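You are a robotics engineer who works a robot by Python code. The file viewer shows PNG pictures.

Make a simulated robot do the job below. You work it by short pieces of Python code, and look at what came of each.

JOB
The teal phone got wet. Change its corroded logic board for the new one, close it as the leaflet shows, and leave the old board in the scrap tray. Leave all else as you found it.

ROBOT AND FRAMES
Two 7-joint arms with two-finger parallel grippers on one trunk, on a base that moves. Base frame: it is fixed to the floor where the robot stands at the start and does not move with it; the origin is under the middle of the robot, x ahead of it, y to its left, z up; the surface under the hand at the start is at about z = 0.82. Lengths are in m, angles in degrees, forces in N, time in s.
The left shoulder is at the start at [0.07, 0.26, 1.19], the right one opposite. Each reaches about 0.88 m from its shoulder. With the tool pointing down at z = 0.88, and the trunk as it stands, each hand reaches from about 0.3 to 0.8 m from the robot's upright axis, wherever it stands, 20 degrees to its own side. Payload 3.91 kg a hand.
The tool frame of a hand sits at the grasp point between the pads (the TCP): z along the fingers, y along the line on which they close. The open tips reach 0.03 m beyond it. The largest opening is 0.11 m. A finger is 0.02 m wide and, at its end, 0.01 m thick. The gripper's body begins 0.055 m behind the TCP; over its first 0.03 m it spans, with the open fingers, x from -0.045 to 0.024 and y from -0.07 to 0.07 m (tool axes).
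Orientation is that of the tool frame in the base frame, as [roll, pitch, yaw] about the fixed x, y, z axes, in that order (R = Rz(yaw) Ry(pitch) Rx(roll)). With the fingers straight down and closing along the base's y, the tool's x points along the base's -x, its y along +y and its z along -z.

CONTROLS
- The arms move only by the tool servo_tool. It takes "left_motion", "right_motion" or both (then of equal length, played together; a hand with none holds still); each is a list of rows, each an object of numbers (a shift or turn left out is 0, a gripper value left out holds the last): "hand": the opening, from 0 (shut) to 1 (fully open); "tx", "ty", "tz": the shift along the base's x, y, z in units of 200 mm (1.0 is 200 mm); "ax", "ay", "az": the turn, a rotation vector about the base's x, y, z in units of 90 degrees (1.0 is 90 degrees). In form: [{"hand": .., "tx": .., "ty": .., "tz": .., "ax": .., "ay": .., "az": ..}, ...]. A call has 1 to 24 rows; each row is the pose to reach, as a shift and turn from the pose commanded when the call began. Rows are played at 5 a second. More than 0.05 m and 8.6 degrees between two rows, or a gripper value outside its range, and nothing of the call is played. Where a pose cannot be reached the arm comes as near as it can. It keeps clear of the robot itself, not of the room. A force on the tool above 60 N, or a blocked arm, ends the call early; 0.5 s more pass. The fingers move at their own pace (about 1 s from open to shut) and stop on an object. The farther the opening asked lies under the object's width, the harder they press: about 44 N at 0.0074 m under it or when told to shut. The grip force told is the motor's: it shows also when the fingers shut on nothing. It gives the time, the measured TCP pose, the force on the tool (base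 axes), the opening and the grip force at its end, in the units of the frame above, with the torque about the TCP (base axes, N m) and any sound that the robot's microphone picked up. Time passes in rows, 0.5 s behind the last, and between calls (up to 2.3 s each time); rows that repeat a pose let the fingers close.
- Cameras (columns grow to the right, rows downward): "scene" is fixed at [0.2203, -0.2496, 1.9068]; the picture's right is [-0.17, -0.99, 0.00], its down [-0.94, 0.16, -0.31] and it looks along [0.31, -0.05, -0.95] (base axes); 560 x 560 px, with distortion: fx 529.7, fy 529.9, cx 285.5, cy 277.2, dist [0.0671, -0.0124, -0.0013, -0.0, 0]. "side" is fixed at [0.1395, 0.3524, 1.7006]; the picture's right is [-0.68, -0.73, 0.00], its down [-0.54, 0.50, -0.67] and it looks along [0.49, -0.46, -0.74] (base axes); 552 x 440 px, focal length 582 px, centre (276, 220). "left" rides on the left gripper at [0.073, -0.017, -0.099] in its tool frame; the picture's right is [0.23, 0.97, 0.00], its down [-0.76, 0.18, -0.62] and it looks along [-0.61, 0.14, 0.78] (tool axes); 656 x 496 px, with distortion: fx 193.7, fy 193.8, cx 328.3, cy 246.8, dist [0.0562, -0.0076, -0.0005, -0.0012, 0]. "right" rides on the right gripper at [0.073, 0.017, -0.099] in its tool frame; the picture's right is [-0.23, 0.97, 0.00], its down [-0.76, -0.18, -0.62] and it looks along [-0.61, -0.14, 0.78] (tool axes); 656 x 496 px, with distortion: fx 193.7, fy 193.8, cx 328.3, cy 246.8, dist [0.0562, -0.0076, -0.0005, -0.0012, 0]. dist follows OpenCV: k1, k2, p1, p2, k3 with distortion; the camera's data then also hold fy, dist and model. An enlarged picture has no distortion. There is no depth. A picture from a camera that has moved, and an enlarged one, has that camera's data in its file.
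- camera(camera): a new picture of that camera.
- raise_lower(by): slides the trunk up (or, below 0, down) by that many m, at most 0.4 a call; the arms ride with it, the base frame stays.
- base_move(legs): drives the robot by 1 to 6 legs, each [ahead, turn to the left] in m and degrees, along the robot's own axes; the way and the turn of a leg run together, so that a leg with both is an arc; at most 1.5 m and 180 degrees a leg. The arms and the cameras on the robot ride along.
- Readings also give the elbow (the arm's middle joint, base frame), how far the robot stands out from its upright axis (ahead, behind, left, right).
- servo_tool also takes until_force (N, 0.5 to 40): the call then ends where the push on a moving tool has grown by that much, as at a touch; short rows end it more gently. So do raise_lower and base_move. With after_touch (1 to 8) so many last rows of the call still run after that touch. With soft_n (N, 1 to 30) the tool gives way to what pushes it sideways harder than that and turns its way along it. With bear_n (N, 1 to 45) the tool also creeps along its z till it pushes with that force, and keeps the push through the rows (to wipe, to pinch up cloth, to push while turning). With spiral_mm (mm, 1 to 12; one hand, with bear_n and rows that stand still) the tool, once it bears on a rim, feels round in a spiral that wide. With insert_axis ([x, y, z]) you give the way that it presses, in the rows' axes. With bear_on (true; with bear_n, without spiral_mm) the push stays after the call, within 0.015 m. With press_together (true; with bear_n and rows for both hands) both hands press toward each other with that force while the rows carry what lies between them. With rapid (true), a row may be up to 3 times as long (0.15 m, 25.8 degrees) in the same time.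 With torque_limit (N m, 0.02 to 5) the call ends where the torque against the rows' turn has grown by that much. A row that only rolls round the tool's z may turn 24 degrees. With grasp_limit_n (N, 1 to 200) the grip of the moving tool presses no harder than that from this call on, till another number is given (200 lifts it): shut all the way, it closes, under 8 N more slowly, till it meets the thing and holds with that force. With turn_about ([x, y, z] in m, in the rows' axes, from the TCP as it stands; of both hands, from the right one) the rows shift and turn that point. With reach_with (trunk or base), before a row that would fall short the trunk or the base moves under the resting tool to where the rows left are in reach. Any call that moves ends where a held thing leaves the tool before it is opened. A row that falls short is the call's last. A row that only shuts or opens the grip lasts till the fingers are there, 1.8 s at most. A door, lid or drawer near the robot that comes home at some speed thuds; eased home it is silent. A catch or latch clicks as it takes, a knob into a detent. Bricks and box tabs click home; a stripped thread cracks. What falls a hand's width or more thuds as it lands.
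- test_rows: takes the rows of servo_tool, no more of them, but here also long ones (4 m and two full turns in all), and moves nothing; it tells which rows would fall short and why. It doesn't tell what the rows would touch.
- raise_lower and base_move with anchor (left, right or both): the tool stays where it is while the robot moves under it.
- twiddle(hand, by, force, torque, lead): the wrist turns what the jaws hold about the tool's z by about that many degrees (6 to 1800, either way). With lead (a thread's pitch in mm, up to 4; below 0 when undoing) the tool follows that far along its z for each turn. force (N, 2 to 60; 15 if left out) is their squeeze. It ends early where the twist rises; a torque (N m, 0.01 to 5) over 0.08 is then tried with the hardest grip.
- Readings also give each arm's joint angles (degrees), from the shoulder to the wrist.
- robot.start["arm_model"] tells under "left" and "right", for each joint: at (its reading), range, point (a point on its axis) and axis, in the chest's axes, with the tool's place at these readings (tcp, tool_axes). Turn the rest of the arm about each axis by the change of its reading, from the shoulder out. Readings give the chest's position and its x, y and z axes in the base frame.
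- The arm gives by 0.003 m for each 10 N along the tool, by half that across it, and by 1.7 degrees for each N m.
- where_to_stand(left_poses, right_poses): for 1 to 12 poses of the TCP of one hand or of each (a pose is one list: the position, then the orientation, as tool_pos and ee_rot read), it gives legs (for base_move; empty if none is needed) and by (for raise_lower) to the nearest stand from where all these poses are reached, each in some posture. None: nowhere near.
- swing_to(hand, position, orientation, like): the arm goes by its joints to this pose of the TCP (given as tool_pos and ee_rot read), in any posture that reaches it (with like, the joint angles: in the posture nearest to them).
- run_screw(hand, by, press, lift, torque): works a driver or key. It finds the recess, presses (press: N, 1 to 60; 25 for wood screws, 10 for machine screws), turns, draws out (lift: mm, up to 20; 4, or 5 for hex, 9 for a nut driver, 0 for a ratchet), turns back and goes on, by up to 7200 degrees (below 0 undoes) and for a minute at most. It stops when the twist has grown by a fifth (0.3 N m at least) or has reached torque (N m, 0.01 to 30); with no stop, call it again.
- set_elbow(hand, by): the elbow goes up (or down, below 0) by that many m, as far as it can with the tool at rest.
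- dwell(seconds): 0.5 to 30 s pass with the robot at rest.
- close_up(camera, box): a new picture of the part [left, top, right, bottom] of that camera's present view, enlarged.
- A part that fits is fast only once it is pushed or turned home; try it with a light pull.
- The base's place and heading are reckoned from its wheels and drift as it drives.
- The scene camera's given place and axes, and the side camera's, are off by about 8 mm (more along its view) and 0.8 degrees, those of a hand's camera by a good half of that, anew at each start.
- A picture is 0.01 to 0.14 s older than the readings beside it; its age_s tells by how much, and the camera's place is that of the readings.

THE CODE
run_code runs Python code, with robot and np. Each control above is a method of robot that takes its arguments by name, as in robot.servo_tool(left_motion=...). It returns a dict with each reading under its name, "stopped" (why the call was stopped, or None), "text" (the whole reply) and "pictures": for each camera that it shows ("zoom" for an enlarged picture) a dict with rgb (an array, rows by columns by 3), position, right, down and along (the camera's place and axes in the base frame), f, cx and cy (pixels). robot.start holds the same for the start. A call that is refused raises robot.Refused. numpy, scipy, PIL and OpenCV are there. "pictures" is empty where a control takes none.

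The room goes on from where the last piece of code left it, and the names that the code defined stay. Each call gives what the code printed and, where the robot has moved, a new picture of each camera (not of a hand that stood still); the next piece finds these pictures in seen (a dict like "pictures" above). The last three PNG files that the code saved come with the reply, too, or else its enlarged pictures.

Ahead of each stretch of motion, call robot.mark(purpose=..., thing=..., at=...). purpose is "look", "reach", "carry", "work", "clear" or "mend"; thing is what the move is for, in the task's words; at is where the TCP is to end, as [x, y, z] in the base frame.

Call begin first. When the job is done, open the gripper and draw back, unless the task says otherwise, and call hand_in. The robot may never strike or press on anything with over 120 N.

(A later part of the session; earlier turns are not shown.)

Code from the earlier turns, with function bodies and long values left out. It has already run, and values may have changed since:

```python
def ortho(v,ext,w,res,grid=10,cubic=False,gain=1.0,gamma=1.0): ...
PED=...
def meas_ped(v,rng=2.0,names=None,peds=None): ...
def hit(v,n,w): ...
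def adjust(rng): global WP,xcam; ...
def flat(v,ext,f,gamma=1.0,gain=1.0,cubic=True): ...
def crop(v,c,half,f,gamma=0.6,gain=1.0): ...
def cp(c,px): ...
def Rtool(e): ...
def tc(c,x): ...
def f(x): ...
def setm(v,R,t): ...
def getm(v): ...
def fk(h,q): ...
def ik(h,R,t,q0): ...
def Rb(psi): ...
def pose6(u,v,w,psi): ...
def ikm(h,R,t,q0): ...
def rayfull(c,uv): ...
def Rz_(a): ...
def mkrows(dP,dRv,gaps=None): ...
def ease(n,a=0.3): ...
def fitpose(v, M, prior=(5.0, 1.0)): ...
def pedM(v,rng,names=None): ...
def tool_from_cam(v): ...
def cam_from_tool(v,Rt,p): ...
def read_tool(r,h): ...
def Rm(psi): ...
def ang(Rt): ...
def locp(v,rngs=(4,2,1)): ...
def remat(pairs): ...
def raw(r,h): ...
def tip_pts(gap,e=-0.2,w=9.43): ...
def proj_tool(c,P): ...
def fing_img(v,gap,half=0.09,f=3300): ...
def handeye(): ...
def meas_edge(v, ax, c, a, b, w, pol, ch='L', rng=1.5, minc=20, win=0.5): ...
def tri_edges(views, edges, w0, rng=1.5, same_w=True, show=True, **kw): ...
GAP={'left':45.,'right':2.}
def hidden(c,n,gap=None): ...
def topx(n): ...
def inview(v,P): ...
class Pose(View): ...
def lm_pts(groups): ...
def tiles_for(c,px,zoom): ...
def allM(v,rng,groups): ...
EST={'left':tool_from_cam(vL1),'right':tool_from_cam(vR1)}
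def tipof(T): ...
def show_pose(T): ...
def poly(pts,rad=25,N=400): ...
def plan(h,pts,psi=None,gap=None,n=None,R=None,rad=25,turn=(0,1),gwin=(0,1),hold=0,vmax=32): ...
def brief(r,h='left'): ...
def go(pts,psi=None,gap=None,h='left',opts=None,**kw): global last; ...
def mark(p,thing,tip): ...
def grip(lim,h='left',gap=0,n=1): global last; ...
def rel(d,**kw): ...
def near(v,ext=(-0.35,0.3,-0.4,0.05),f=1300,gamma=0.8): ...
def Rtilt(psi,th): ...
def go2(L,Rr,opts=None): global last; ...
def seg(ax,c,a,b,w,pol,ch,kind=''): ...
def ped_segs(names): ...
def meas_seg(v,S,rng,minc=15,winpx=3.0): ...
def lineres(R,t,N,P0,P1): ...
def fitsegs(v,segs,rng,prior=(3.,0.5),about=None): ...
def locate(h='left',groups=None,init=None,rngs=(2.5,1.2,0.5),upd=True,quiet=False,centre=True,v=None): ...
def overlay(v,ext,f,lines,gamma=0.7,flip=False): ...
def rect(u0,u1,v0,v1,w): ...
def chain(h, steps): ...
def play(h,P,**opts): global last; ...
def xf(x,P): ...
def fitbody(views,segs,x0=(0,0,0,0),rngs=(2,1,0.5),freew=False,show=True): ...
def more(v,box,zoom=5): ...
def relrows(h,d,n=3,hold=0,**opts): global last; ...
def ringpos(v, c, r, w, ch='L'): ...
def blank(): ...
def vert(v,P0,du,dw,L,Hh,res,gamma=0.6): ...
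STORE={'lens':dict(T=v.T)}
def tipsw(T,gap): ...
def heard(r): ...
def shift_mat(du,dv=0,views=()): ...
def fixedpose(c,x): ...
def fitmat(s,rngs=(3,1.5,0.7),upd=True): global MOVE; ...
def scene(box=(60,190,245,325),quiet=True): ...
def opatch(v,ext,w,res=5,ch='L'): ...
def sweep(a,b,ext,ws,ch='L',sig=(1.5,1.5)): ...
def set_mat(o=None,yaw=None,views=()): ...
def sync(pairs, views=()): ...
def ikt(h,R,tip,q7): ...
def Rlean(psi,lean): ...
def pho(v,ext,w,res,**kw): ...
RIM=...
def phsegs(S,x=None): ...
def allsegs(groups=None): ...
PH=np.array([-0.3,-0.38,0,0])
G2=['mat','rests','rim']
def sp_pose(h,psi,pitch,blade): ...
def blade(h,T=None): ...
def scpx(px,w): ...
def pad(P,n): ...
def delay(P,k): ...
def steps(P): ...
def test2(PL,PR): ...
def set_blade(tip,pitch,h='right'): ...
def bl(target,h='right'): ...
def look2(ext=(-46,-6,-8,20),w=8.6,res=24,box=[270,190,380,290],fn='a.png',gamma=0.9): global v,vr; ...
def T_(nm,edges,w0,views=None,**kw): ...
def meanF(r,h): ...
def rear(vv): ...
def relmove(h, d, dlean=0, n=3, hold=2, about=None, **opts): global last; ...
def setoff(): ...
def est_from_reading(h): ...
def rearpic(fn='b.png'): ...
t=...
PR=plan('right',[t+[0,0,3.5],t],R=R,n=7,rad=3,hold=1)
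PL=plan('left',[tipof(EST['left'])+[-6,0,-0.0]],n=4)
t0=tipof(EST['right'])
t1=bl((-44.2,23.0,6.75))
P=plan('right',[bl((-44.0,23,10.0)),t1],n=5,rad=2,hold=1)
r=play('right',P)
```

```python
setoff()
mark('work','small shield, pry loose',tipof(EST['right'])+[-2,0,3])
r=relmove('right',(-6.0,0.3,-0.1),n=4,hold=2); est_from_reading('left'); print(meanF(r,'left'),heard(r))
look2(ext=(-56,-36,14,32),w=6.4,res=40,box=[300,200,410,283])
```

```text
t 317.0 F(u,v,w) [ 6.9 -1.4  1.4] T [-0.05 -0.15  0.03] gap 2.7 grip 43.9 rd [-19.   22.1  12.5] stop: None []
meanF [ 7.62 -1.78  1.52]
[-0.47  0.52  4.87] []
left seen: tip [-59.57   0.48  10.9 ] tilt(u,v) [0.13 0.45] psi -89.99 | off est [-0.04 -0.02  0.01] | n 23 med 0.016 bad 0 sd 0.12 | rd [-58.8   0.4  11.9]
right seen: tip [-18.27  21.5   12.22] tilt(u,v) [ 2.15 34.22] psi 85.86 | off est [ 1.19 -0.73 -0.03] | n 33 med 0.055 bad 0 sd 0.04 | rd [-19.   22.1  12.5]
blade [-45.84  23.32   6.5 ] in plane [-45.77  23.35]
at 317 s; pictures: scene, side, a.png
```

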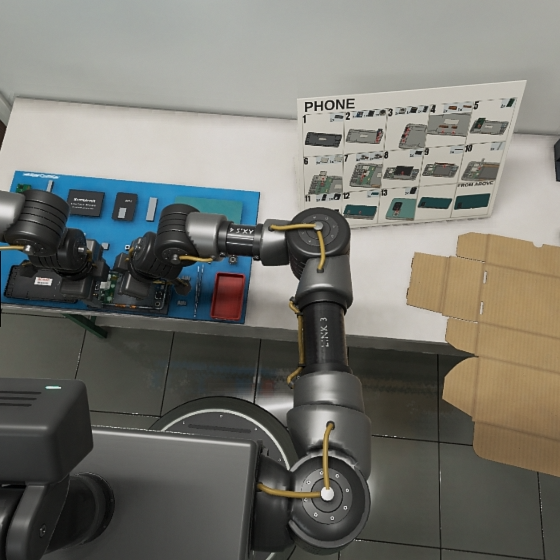

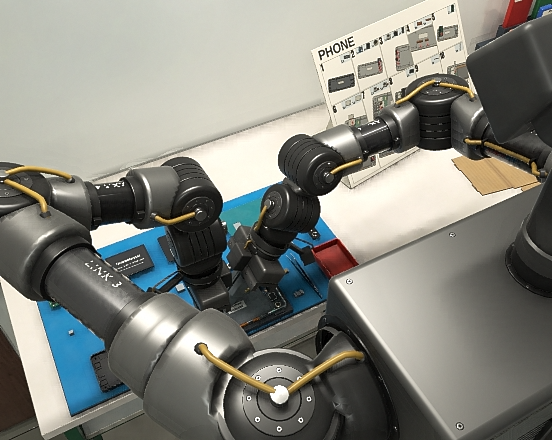

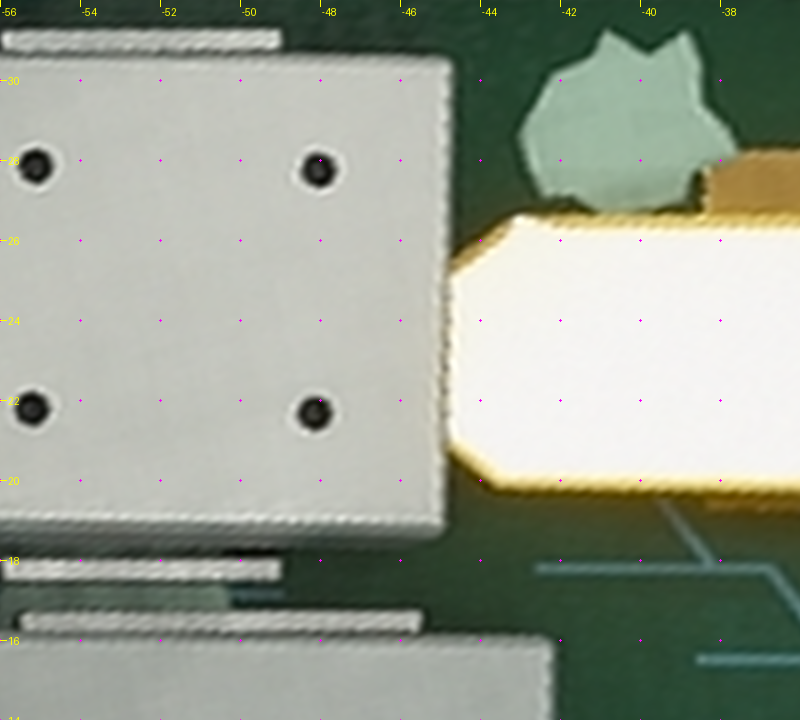

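```python
setoff()
r=relmove('right',(-0.3,0,4.3),n=5,hold=2); est_from_reading('left'); print(meanF(r,'left'),heard(r))
look2(ext=(-68,-28,8,36),w=8.0,res=24,box=[300,200,410,283])
```

```text
t 318.5 F(u,v,w) [-0.5  0.1  0.4] T [-0.01  0.02  0.  ] gap 2.7 grip 44.1 rd [-22.2  20.8  16.1] stop: None ['heard: pop']
meanF [ 0.13  0.2  -0.37]
[1.79 0.27 5.04] ['heard: pop']
left seen: tip [-59.62   0.45  10.9 ] tilt(u,v) [0.12 0.24] psi -90.02 | off est [ 0.04  0.03 -0.  ] | n 23 med 0.020 bad 0 sd 0.12 | rd [-58.9   0.4  11.9]
right seen: tip [-22.3   21.56  16.5 ] tilt(u,v) [ 2.26 34.69] psi 85.79 | off est [-0.86  1.36  0.59] | n 31 med 0.078 bad 0 sd 0.04 | rd [-22.2  20.8  16.1]
blade [-49.91  23.43  11.02] in plane [-47.84  24.28]
at 319 s; pictures: scene, right, side, a.png
```

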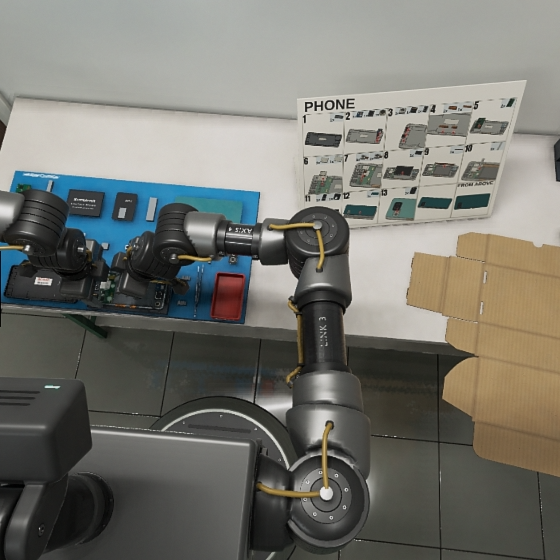

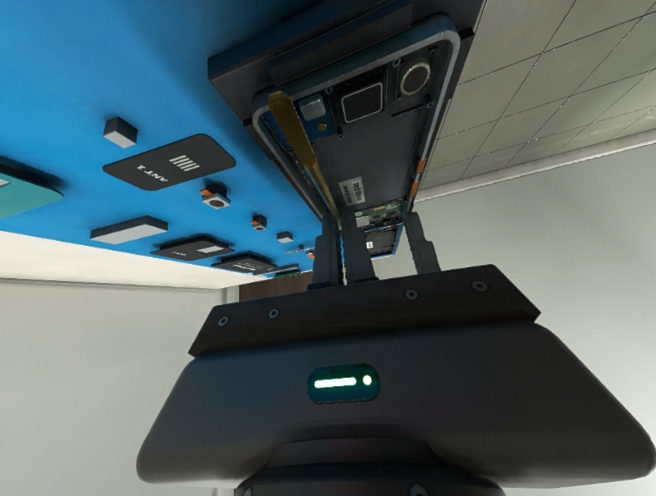

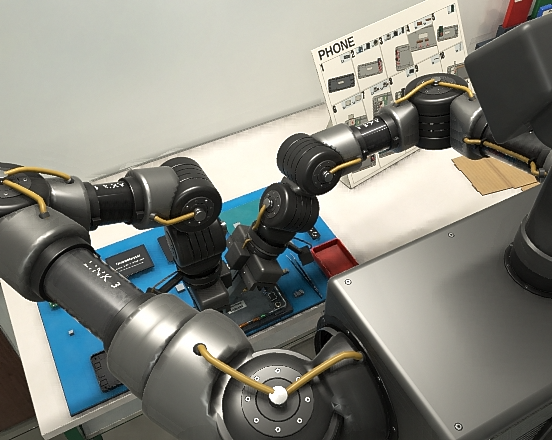

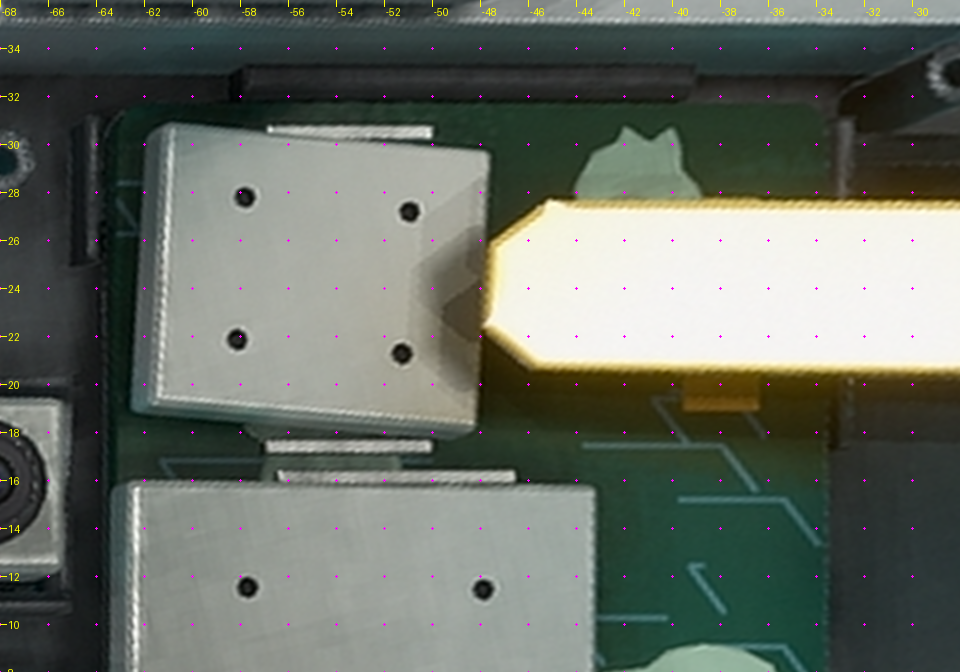

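```python
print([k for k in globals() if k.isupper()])
PR=plan('right',[tipof(EST['right'])+[36,0,5]],n=7)
# left: commanded pose is about 2.6 below the measured one
L0=EST['left']; EST['left']=(L0[0],L0[1]+[-0.7,0,-2.6])
PL=plan('left',[(-59,0.5,16),(-37.2,7.0,16),(-37.2,7.0,11.5)],psi=-90,gap=21.5,n=9,rad=5,gwin=(0.1,0.8),hold=2)
PL=delay(PL,1)
test2(PL,PR)
```

```text
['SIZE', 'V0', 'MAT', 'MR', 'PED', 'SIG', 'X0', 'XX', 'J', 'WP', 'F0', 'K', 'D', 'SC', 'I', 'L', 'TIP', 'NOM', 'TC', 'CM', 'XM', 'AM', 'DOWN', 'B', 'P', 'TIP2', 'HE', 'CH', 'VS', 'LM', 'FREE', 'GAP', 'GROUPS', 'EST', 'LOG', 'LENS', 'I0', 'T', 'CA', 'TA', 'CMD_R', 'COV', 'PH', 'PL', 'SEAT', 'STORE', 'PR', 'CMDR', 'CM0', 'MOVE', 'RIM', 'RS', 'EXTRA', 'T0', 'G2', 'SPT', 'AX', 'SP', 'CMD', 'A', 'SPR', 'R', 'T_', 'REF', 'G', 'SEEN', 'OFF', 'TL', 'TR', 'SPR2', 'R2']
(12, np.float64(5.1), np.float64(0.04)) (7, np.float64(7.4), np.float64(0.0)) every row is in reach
at 319 s; pictures: scene, side
```

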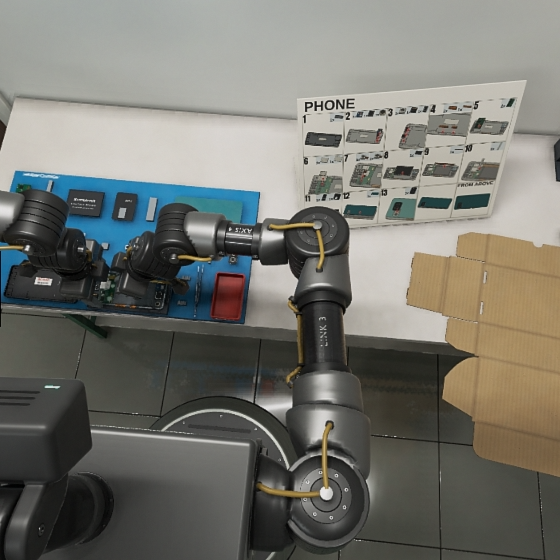

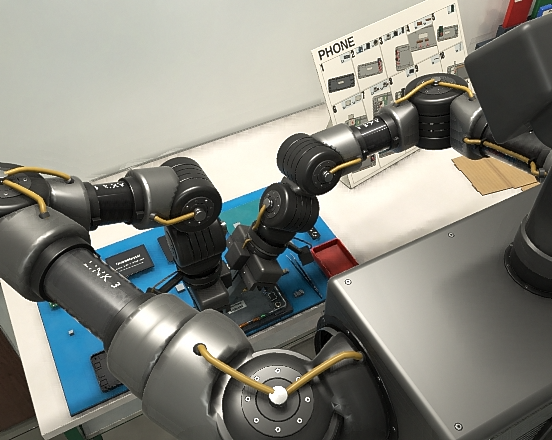

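```python
mark('reach','large shield',(-37.2,7,7.4))
r=go2(PL,PR)
v=locate('left',['label','mat','rim']); v=more(v,[270,190,380,290],6)
ortho(v,(-66,-22,-14,34),7.9,20,cubic=True,gamma=0.8,grid=2).save('a.png')
print(PED)
```

```text
t 321.4 F(u,v,w) [-0.4 -0.5 -0.1] T [ 0.    0.   -0.01] gap 34.1 grip 0.1 rd [-36.6   7.8  11.9] stop: None []
t 321.4 F(u,v,w) [ 0.6  0.2 -0.3] T [-0.03  0.   -0.01] gap 2.7 grip 44.2 rd [13.2 22.7 21.1] stop: None []
left seen: tip [-37.05   6.67  10.8 ] tilt(u,v) [0.03 0.41] psi -90.09 | off est [ 0.15 -0.33 -0.7 ] | n 26 med 0.071 bad 2 sd 0.16 | rd [-36.6   7.8  11.9]
{'a': [np.float64(-278.5570288989096), np.float64(-271.51516604419055), np.float64(93.11394630967779), np.float64(98.9600052639375)], 'b': [np.float64(-228.01155696769086), np.float64(-222.1639031809429), np.float64(93.11542114872144), np.float64(98.95048042387289)], 'vol': [np.float64(-183.00683673350176), np.float64(-167.1976804088929), np.float64(93.93392785235707), np.float64(98.15241509475916)], 'pow': [np.float64(-129.03288869996663), np.float64(-121.162943085242), np.float64(93.92311587866487), np.float64(98.1459922621404)], 'shL': [np.float64(-82.01335676682348), np.float64(-68.18445634334833), np.float64(89.09504532924107), np.float64(102.92873362516751)], 'shS': [np.float64(-30.016013227604176), np.float64(-20.181129429318126), np.float64(91.58000834380638), np.float64(100.42029560181092)], 'camL': [np.float64(20.52213964433346), np.float64(29.3426243040368), np.float64(91.58398902919753), np.float64(100.41556376524476)], 'camS': [np.float64(71.52439219665737), np.float64(78.3723332288412), np.float64(92.60766710024355), np.float64(99.46484386431793)], 'brk': [np.float64(152.66399233487374), np.float64(157.2878841448287), np.float64(78.09627837870491), np.float64(113.98682473740692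)], 'lens': [np.float64(199.07139930813094), np.float64(210.90970798774856), np.float64(84.11351691048088), np.float64(107.97287193099316)], 'bat': [np.float64(-170.047456577172), np.float64(-110.1403841915221), np.float64(171.16809969158723), np.float64(215.04771544284975)], 'ucov': [np.float64(-66.97205208246339), np.float64(-33.138945109971004), np.float64(165.13895614743794), np.float64(221.08572328545486)], 'lcov': [np.float64(2.069739780089156), np.float64(17.905893894470616), np.float64(165.12366164454858), np.float64(221.09107586990285)], 'back': [np.float64(71.04957793537307), np.float64(198.96187720215306), np.float64(165.13392078887458), np.float64(221.09602201076873)]}
at 322 s; pictures: scene, right, left, side, a.png
```

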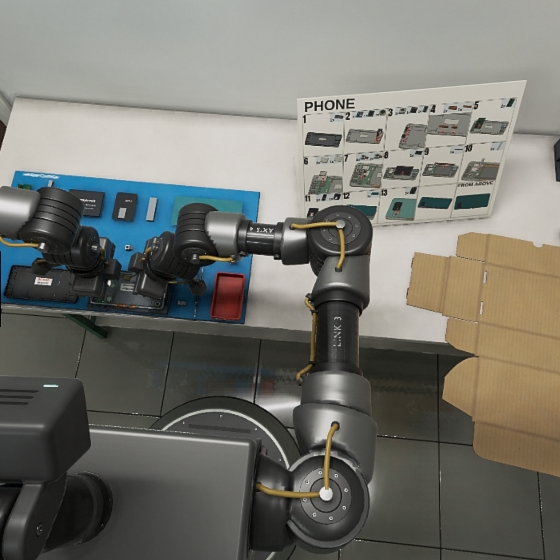

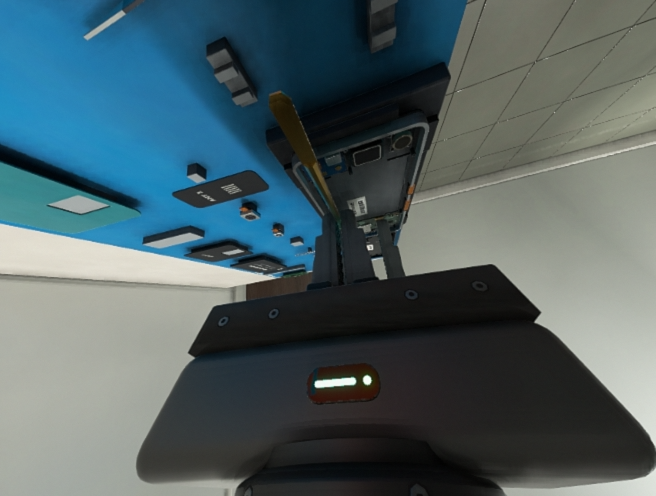

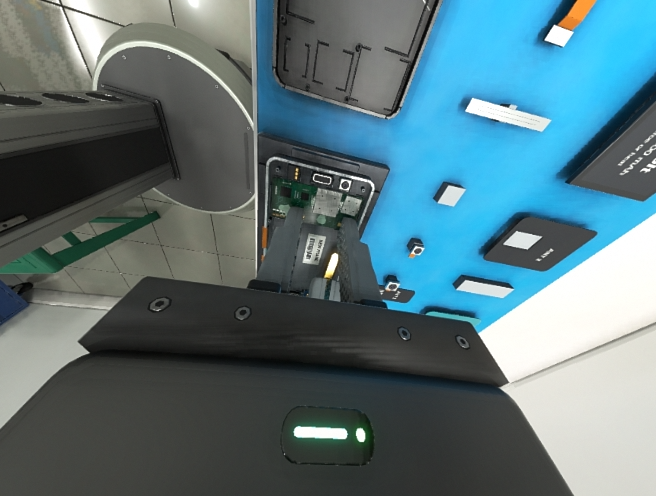

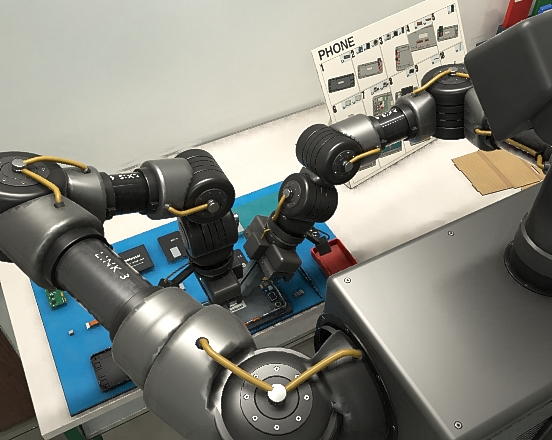

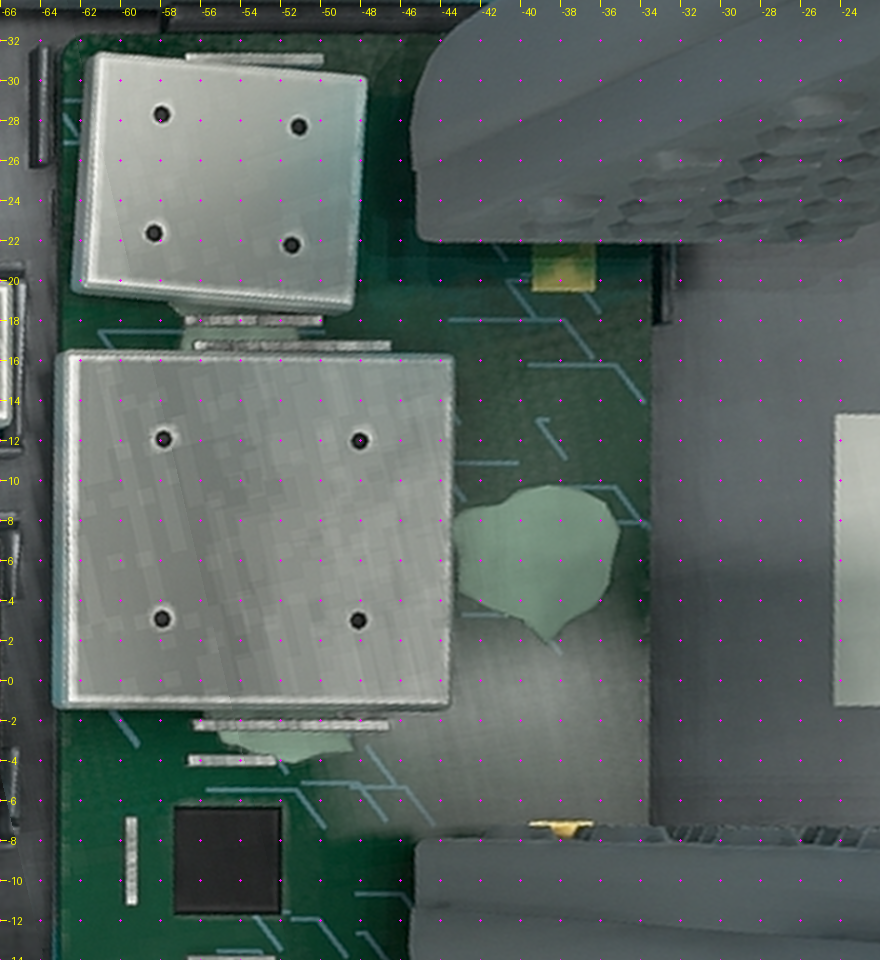

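```python
v=locate('left',['label','mat']); v=more(v,[270,160,380,243],6); v=more(v,[250,140,360,223],6)
x=fitbody([v],RIM,PH); 
ortho(v,(-66,-22,-14,34),7.9,20,cubic=True,gamma=0.8,grid=2).save('a.png')
r=robot.camera(camera='left'); print(r['text'][:300])
```

```text
left seen: tip [-37.02   6.19  11.45] tilt(u,v) [-0.15  0.16] psi -89.99 | off est [ 0.03 -0.48  0.65] | n 16 med 0.007 bad 0 sd 0.13 | rd [-36.6   7.8  11.9]
body [-0.6  -0.12  0.   -0.  ] sd [0.05 0.15 0.15 0.  ] n 12 res []
taken
at 322 s; pictures: a.png
```

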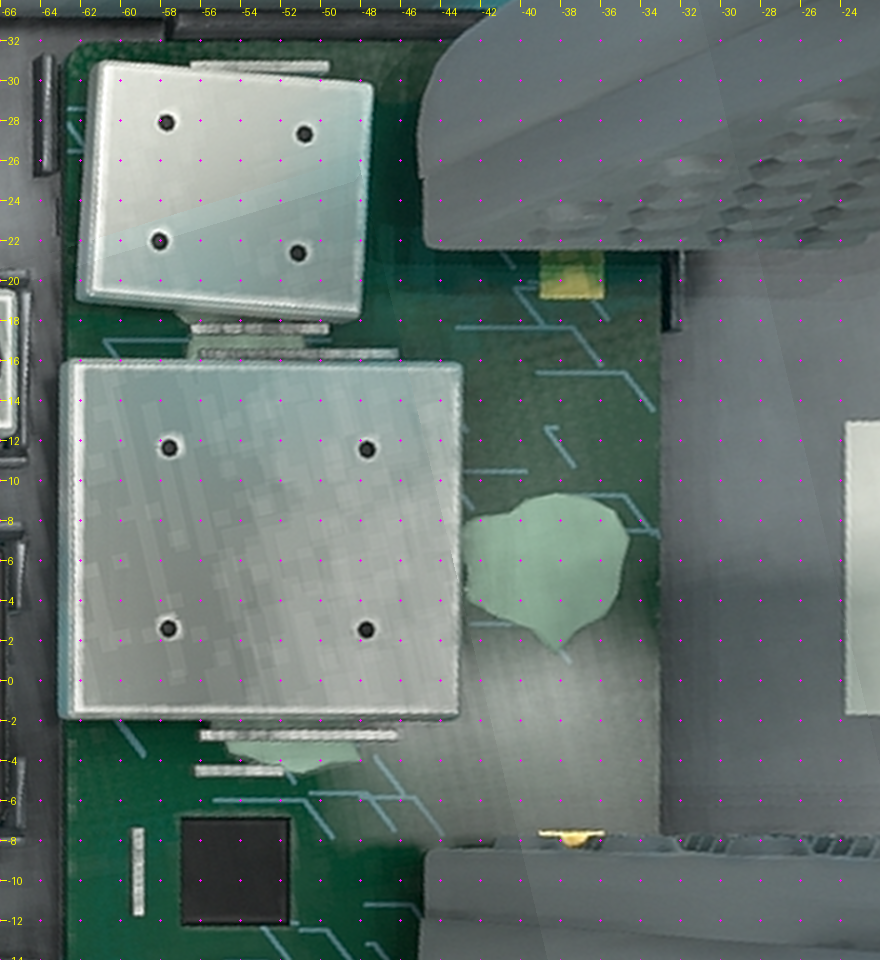

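```python
PH[:3]=x[:3]
GAP['left']=29
r=go([(-37.4,6.95,7.55)],psi=-90,gap=21.0,n=4,hold=2,gwin=(0,0.3),opts=dict(grasp_limit_n=12))
v=locate('left',['label','mat']); v=more(v,[270,160,380,243],6); v=more(v,[250,140,360,223],6)
ortho(v,(-66,-22,-14,34),7.9,20,cubic=True,gamma=0.8,grid=2).save('a.png'); print(meanF(r,'left'))
```

```text
t 323.9 F(u,v,w) [0.8 0.3 2.7] T [ 0.11  0.01 -0.05] gap 21.3 grip 0.5 rd [-38.4   7.4   9.2] stop: None ['heard: snap']
left seen: tip [-37.62   7.58   8.21] tilt(u,v) [-0.01  0.19] psi -90.05 | off est [-0.22  0.63  0.66] | n 16 med 0.011 bad 0 sd 0.13 | rd [-38.4   7.4   9.2]
[ 0.59 -0.18  2.33]
at 324 s; pictures: scene, left, side, a.png
```

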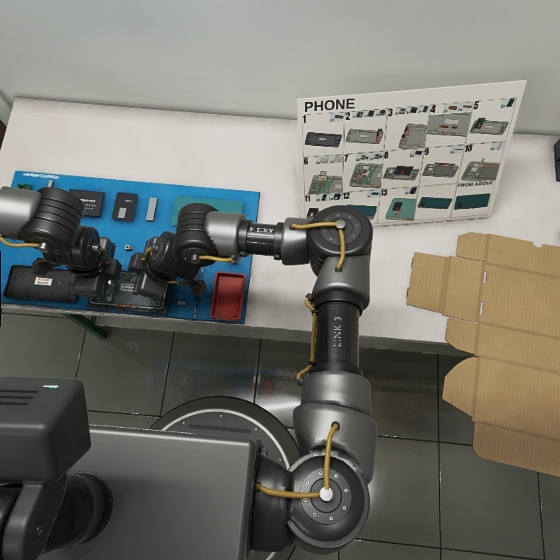

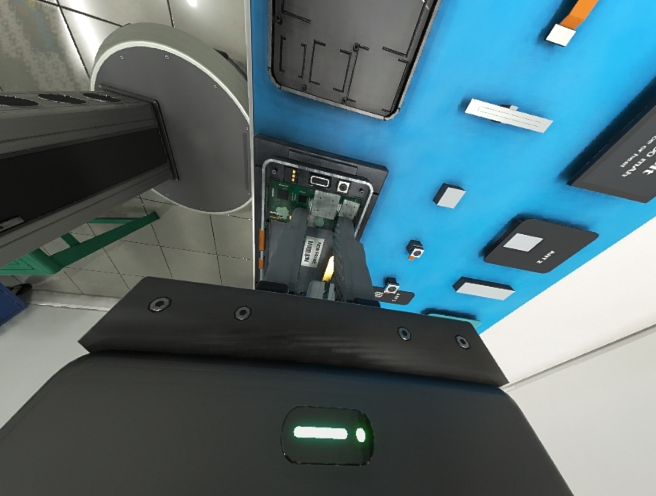

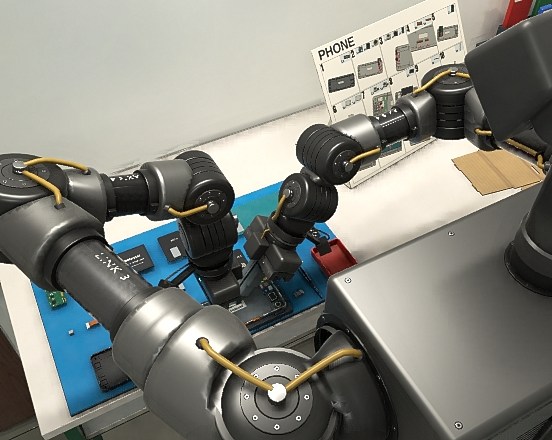

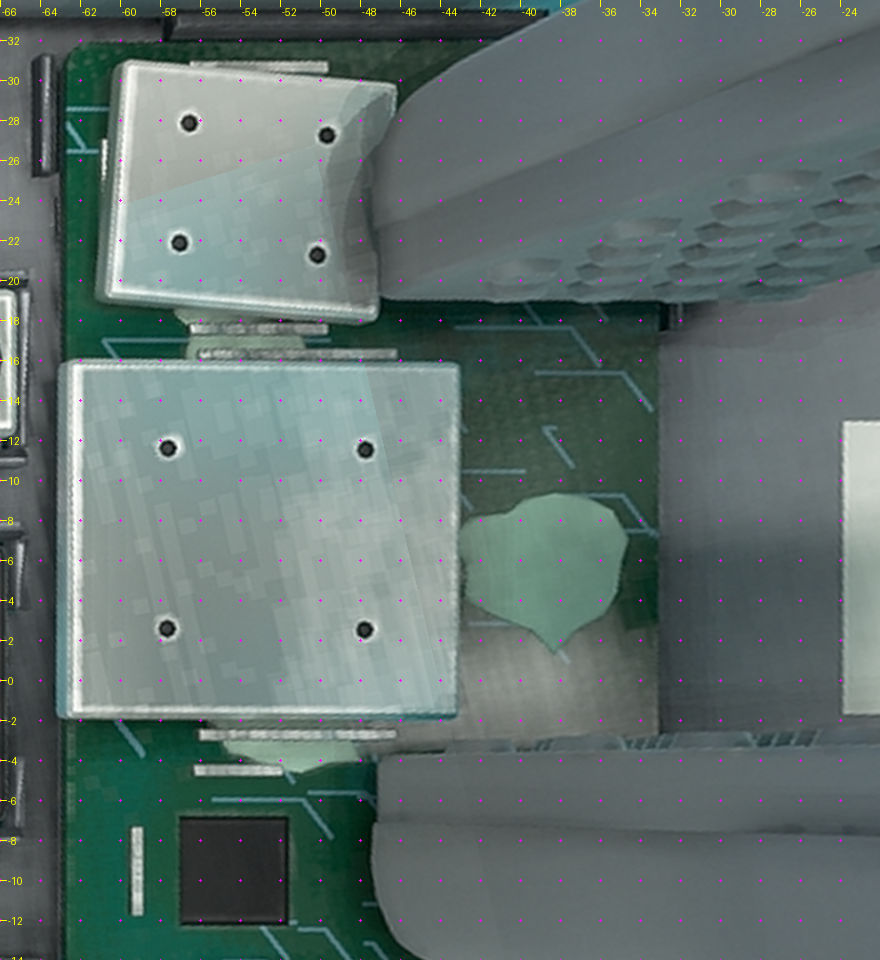

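```python
L0=EST['left']; EST['left']=(L0[0],L0[1]+[-0.1,0,-0.75])
mark('mend','large shield, fingers off the small shield',(-34.9,7,7.0))
r=go([(-37.2,7.3,9.0),(-34.9,7.0,9.0),(-34.9,7.0,7.1)],psi=-90,n=5,rad=1,hold=2)
v=locate('left',['label','mat']); v=more(v,[270,160,380,243],6); v=more(v,[250,140,360,223],6)
ortho(v,(-66,-22,-14,34),7.9,20,cubic=True,gamma=0.8,grid=2).save('a.png'); print(meanF(r,'left'))
```

```text
t 325.3 F(u,v,w) [ 0.2  0.6 -0.2] T [ 0.01  0.   -0.02] gap 21.5 grip 0.0 rd [-35.    7.6   8.3] stop: None []
left seen: tip [-35.22   7.48   7.76] tilt(u,v) [-0.09 -0.33] psi -89.51 | off est [-0.32  0.48  0.66] | n 16 med 0.008 bad 0 sd 0.13 | rd [-35.    7.6   8.3]
[0.04 0.13 0.22]
at 325 s; pictures: scene, side, a.png
```

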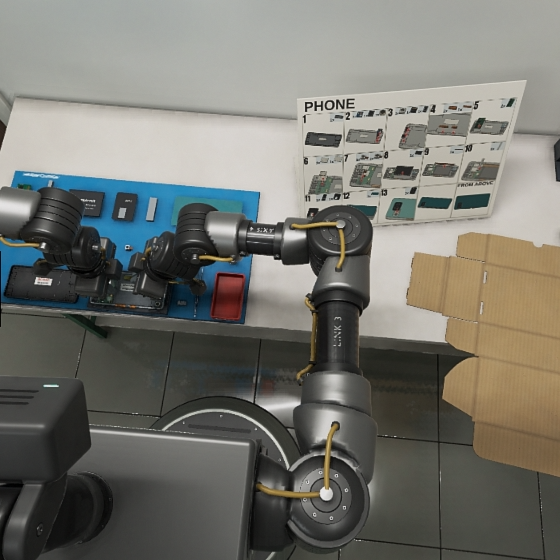

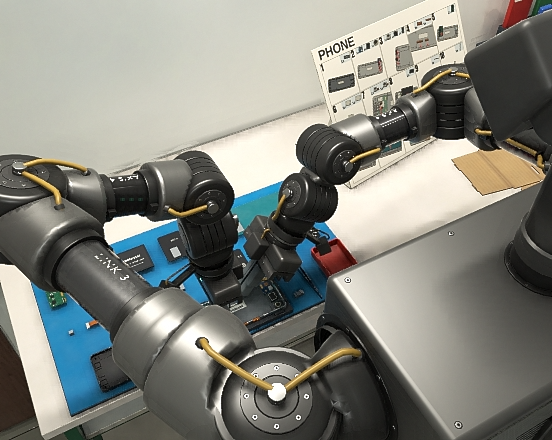

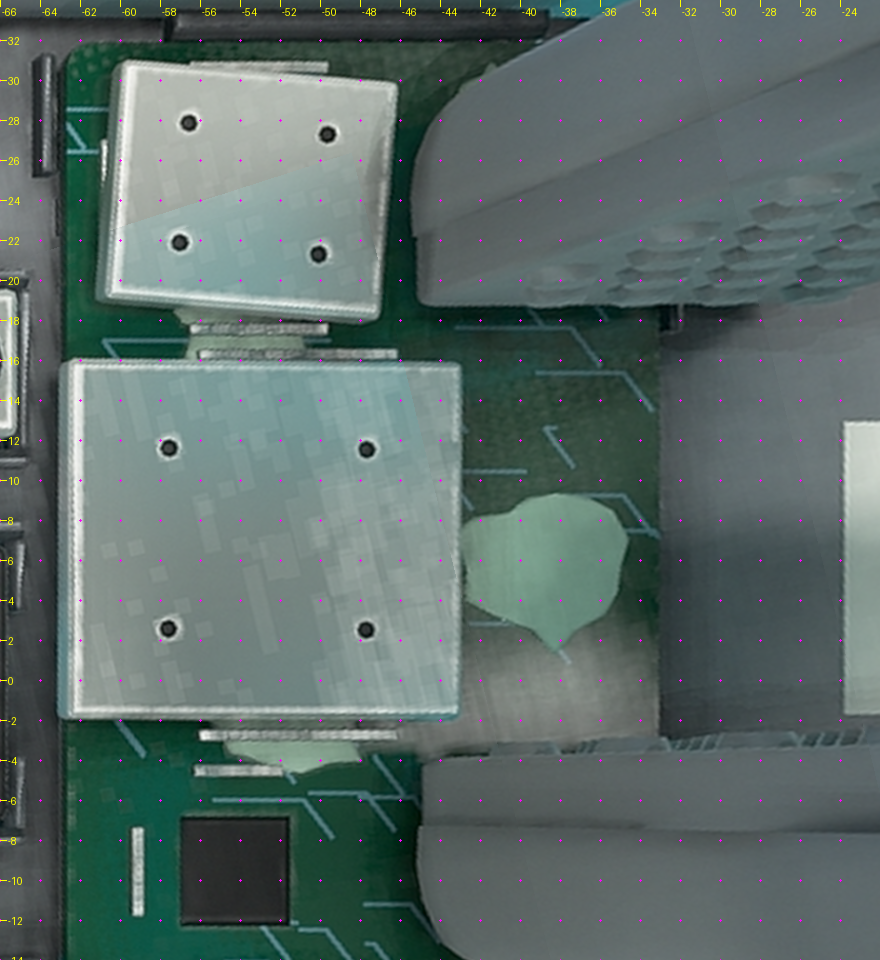

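```python
mark('reach','large shield',(-35.2,7,7.05))
rows,T=plan('left',[(-35.3,7.0,7.0)],n=2,hold=1)
rows+= [dict(rows[-1],hand=0.0)]
r=play('left',(rows,T),grasp_limit_n=12)
v=locate('left',['label','mat']); v=more(v,[270,160,380,243],6); v=more(v,[250,140,360,223],6)
ortho(v,(-66,-22,-14,34),7.9,20,cubic=True,gamma=0.8,grid=2).save('a.png'); print(meanF(r,'left'))
```

```text
t 326.7 F(u,v,w) [-0.4  0.9  0.4] T [-0.02  0.    0.  ] gap 17.4 grip 8.9 rd [-35.6   7.2   6.1] stop: None []
left seen: tip [-35.41   6.75   6.72] tilt(u,v) [-0.08 -0.36] psi -89.53 | off est [-0.11 -0.25 -0.28] | n 16 med 0.006 bad 0 sd 0.13 | rd [-35.6   7.2   6.1]
[0.29 0.02 0.46]
at 327 s; pictures: scene, left, side, a.png
```

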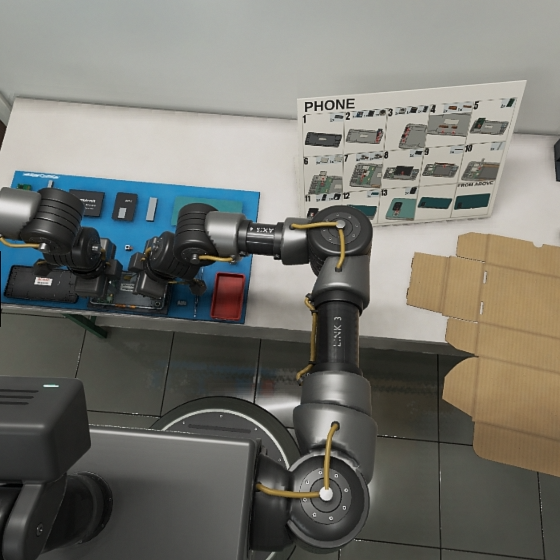

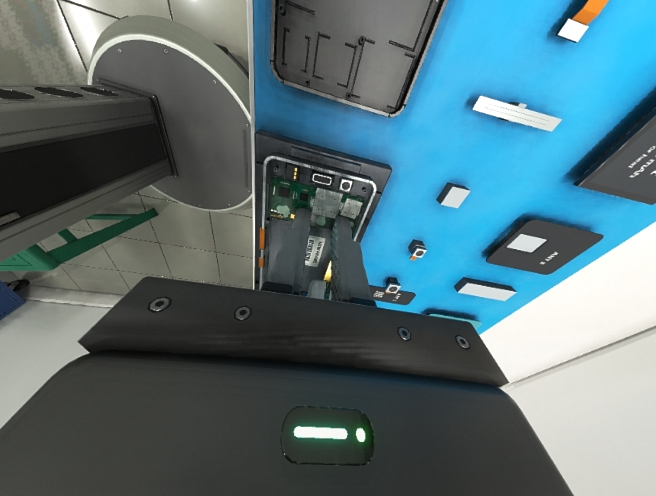

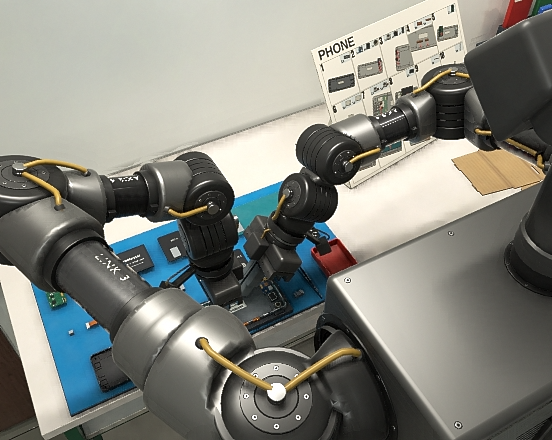

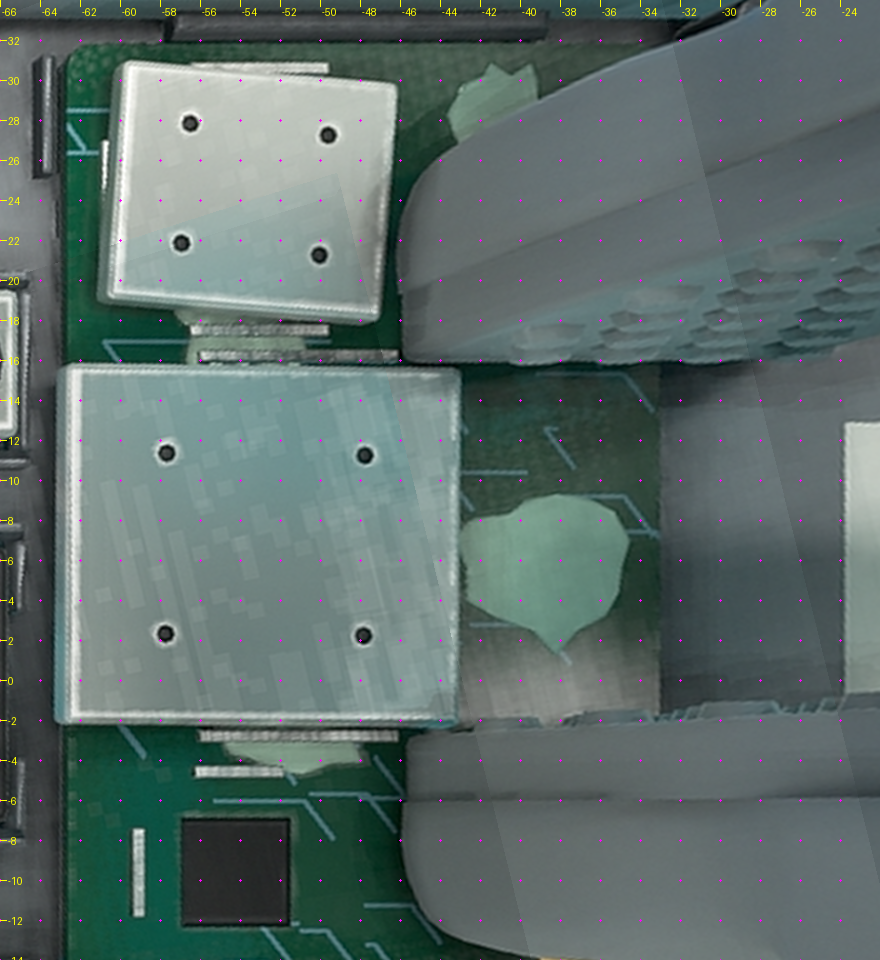

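```python
mark('carry','large shield, to its stand',(-57.5,96,0.4))
r=go([(-35.2,6.8,18)],n=4,hold=0)
v=locate('left',['label','mat']); v=more(v,[270,160,380,243],6); v=more(v,[250,140,360,223],6)
ortho(v,(-66,-22,-14,34),tipof(EST['left'])[2]+1.2,20,cubic=True,gamma=0.8,grid=2).save('a.png'); print(r['left_finger_gap'])
```

```text
t 327.8 F(u,v,w) [-0.2  0.4 -0.4] T [ 0.   -0.05 -0.01] gap 17.4 grip 9.3 rd [-35.    5.8  17. ] stop: None []
left seen: tip [-35.5    6.27  17.08] tilt(u,v) [-0.03 -0.34] psi -89.53 | off est [-0.3  -0.53 -0.92] | n 16 med 0.009 bad 0 sd 0.14 | rd [-35.    5.8  17. ]
0.0174
at 328 s; pictures: scene, left, side, a.png
```

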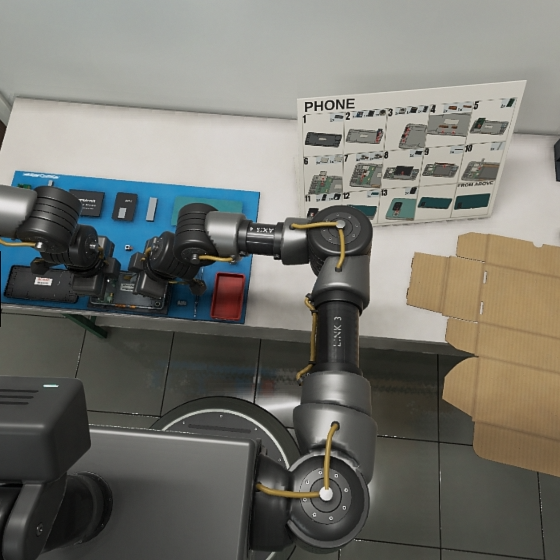

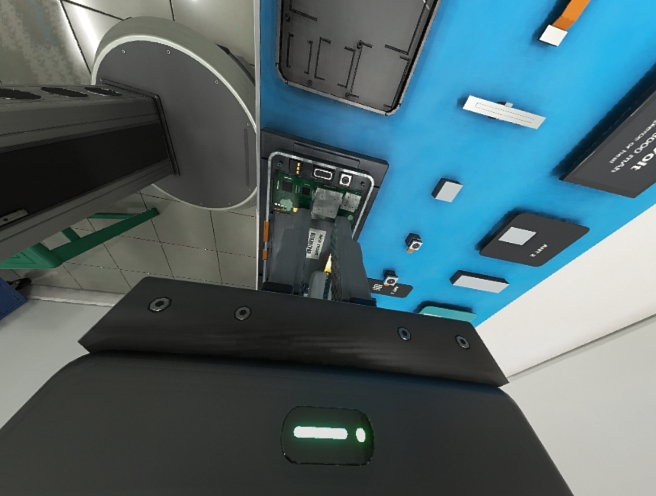

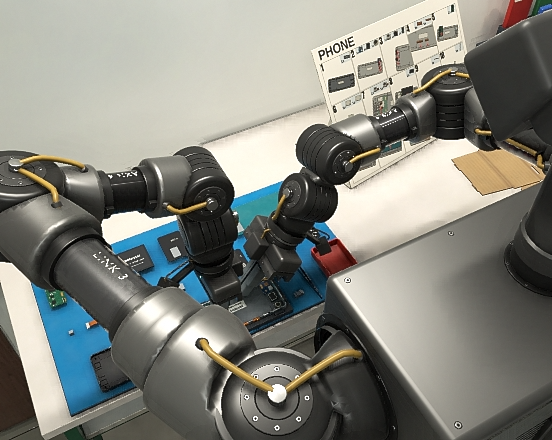

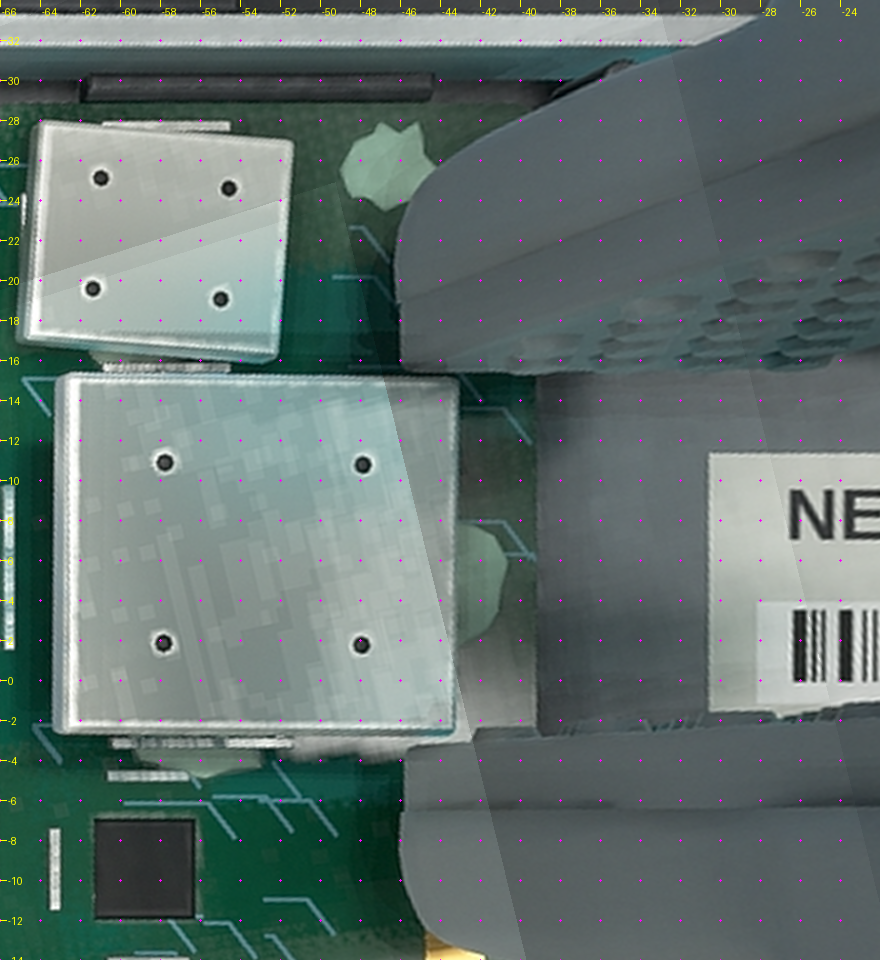

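```python
r=go([(-38,20,22),(-57.6,96,18),(-57.6,96,1.2)],psi=-89.5,n=12,rad=12,hold=1)
v=locate('left',['label','mat','rim']); v=more(v,[270,160,380,243],6)
ortho(v,(-92,-42,76,116),tipof(EST['left'])[2]+1.2,16,cubic=True,gamma=0.8,grid=5).save('a.png'); print(r['left_finger_gap'])
```

```text
t 330.7 F(u,v,w) [ 0.8 -0.4 -0.1] T [-0.02  0.02 -0.01] gap 17.4 grip 9.6 rd [-57.3  96.2   0.7] stop: None []
left seen: tip [-57.05  95.88   1.08] tilt(u,v) [0.24 0.  ] psi -89.52 | off est [ 0.55 -0.12 -0.12] | n 22 med 0.021 bad 1 sd 0.09 | rd [-57.3  96.2   0.7]
0.0174
at 331 s; pictures: scene, left, side, a.png
```

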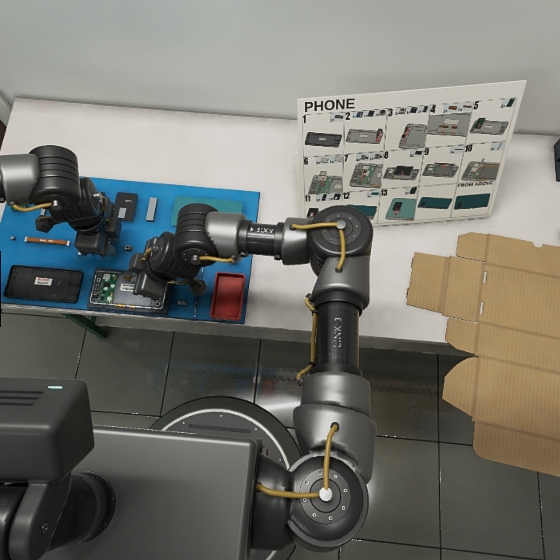

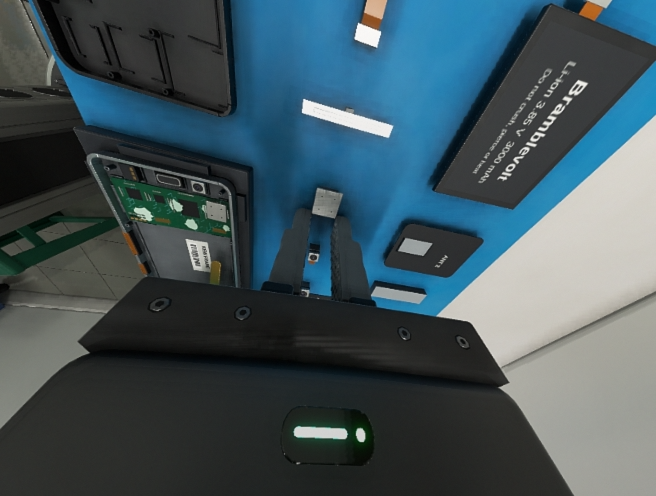

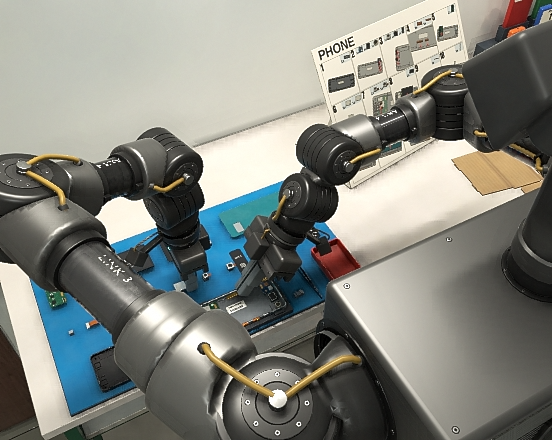

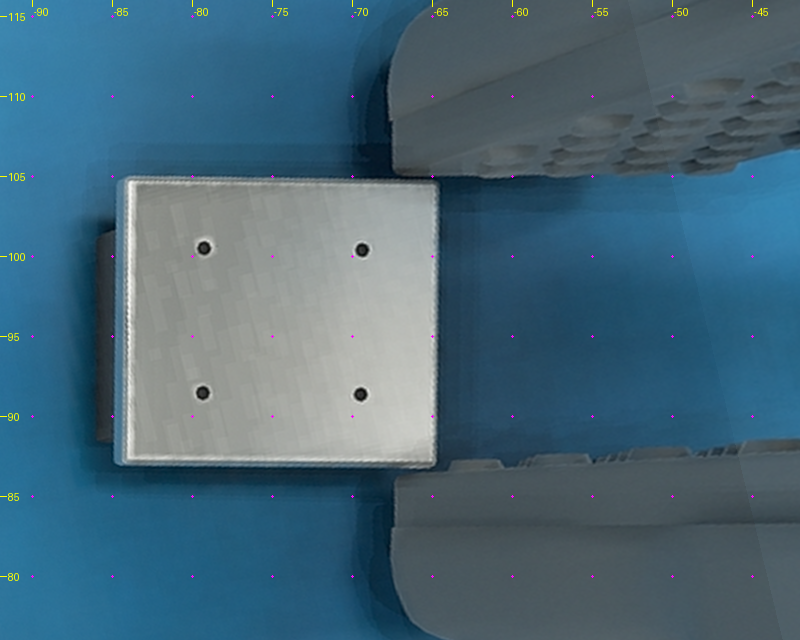

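```python
mark('clear','large shield',(-59.5,0,11))
r=grip(200,'left',27)
STORE['shL']=(-74.6,95.9)
mark('reach','small shield, with the pry tool',(-16.5,21,12.5))
PL=plan('left',[(-57.5,96,22),(-59.5,0,22),(-59.5,-0.1,8.2)],psi=-90,gap=66,n=13,rad=10,gwin=(0.1,0.6),hold=2)
vr=locate('right',G2)
R,t=sp_pose('right',86,11,(-44.3,23.3,7.1))
PR=delay(plan('right',[t+[4,0,4],t],R=R,n=8,rad=5,hold=1),4)
r=go2(PL,PR); print(meanF(r,'left'),meanF(r,'right'))
L0=EST['left']; EST['left']=(L0[0],L0[1]+[0,0,2.7])
look2(ext=(-64,-36,12,34),w=6.4,res=32,box=[300,200,410,283])
```

```text
t 331.3 F(u,v,w) [-0.1 -1.  -0.5] T [-0.   -0.03 -0.01] gap 27.5 grip 0.0 rd [-57.5  96.5   0.3] stop: None []
right seen: tip [12.87 21.67 21.65] tilt(u,v) [ 2.25 34.75] psi 85.74 | off est [-0.83  0.12  0.15] | n 36 med 0.053 bad 1 sd 0.05 | rd [13.4 22.3 21.1]
t 334.5 F(u,v,w) [-1.6 -0.6  6.5] T [0.11 0.06 0.01] gap 65.8 grip 0.0 rd [-60.    1.3  11.5] stop: None []
t 334.5 F(u,v,w) [0.  0.  0.1] T [0.03 0.01 0.03] gap 2.7 grip 44.2 rd [-15.3  20.9  13.2] stop: None []
[-2.01  0.55  6.92] [ 0.21  0.28 -0.22]
left seen: tip [-60.72   0.16  11.38] tilt(u,v) [-0.04  0.42] psi -90.07 | off est [-1.22  0.26  0.48] | n 20 med 0.017 bad 0 sd 0.13 | rd [-60.    1.3  11.5]
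right seen: tip [-16.86  20.67  12.47] tilt(u,v) [ 2.58 34.77] psi 86.11 | off est [-0.19 -0.75 -0.  ] | n 33 med 0.050 bad 1 sd 0.04 | rd [-15.3  20.9  13.2]
blade [-44.48  22.57   7.03] in plane [-44.03  22.74]
at 335 s; pictures: scene, right, left, side, a.png
```

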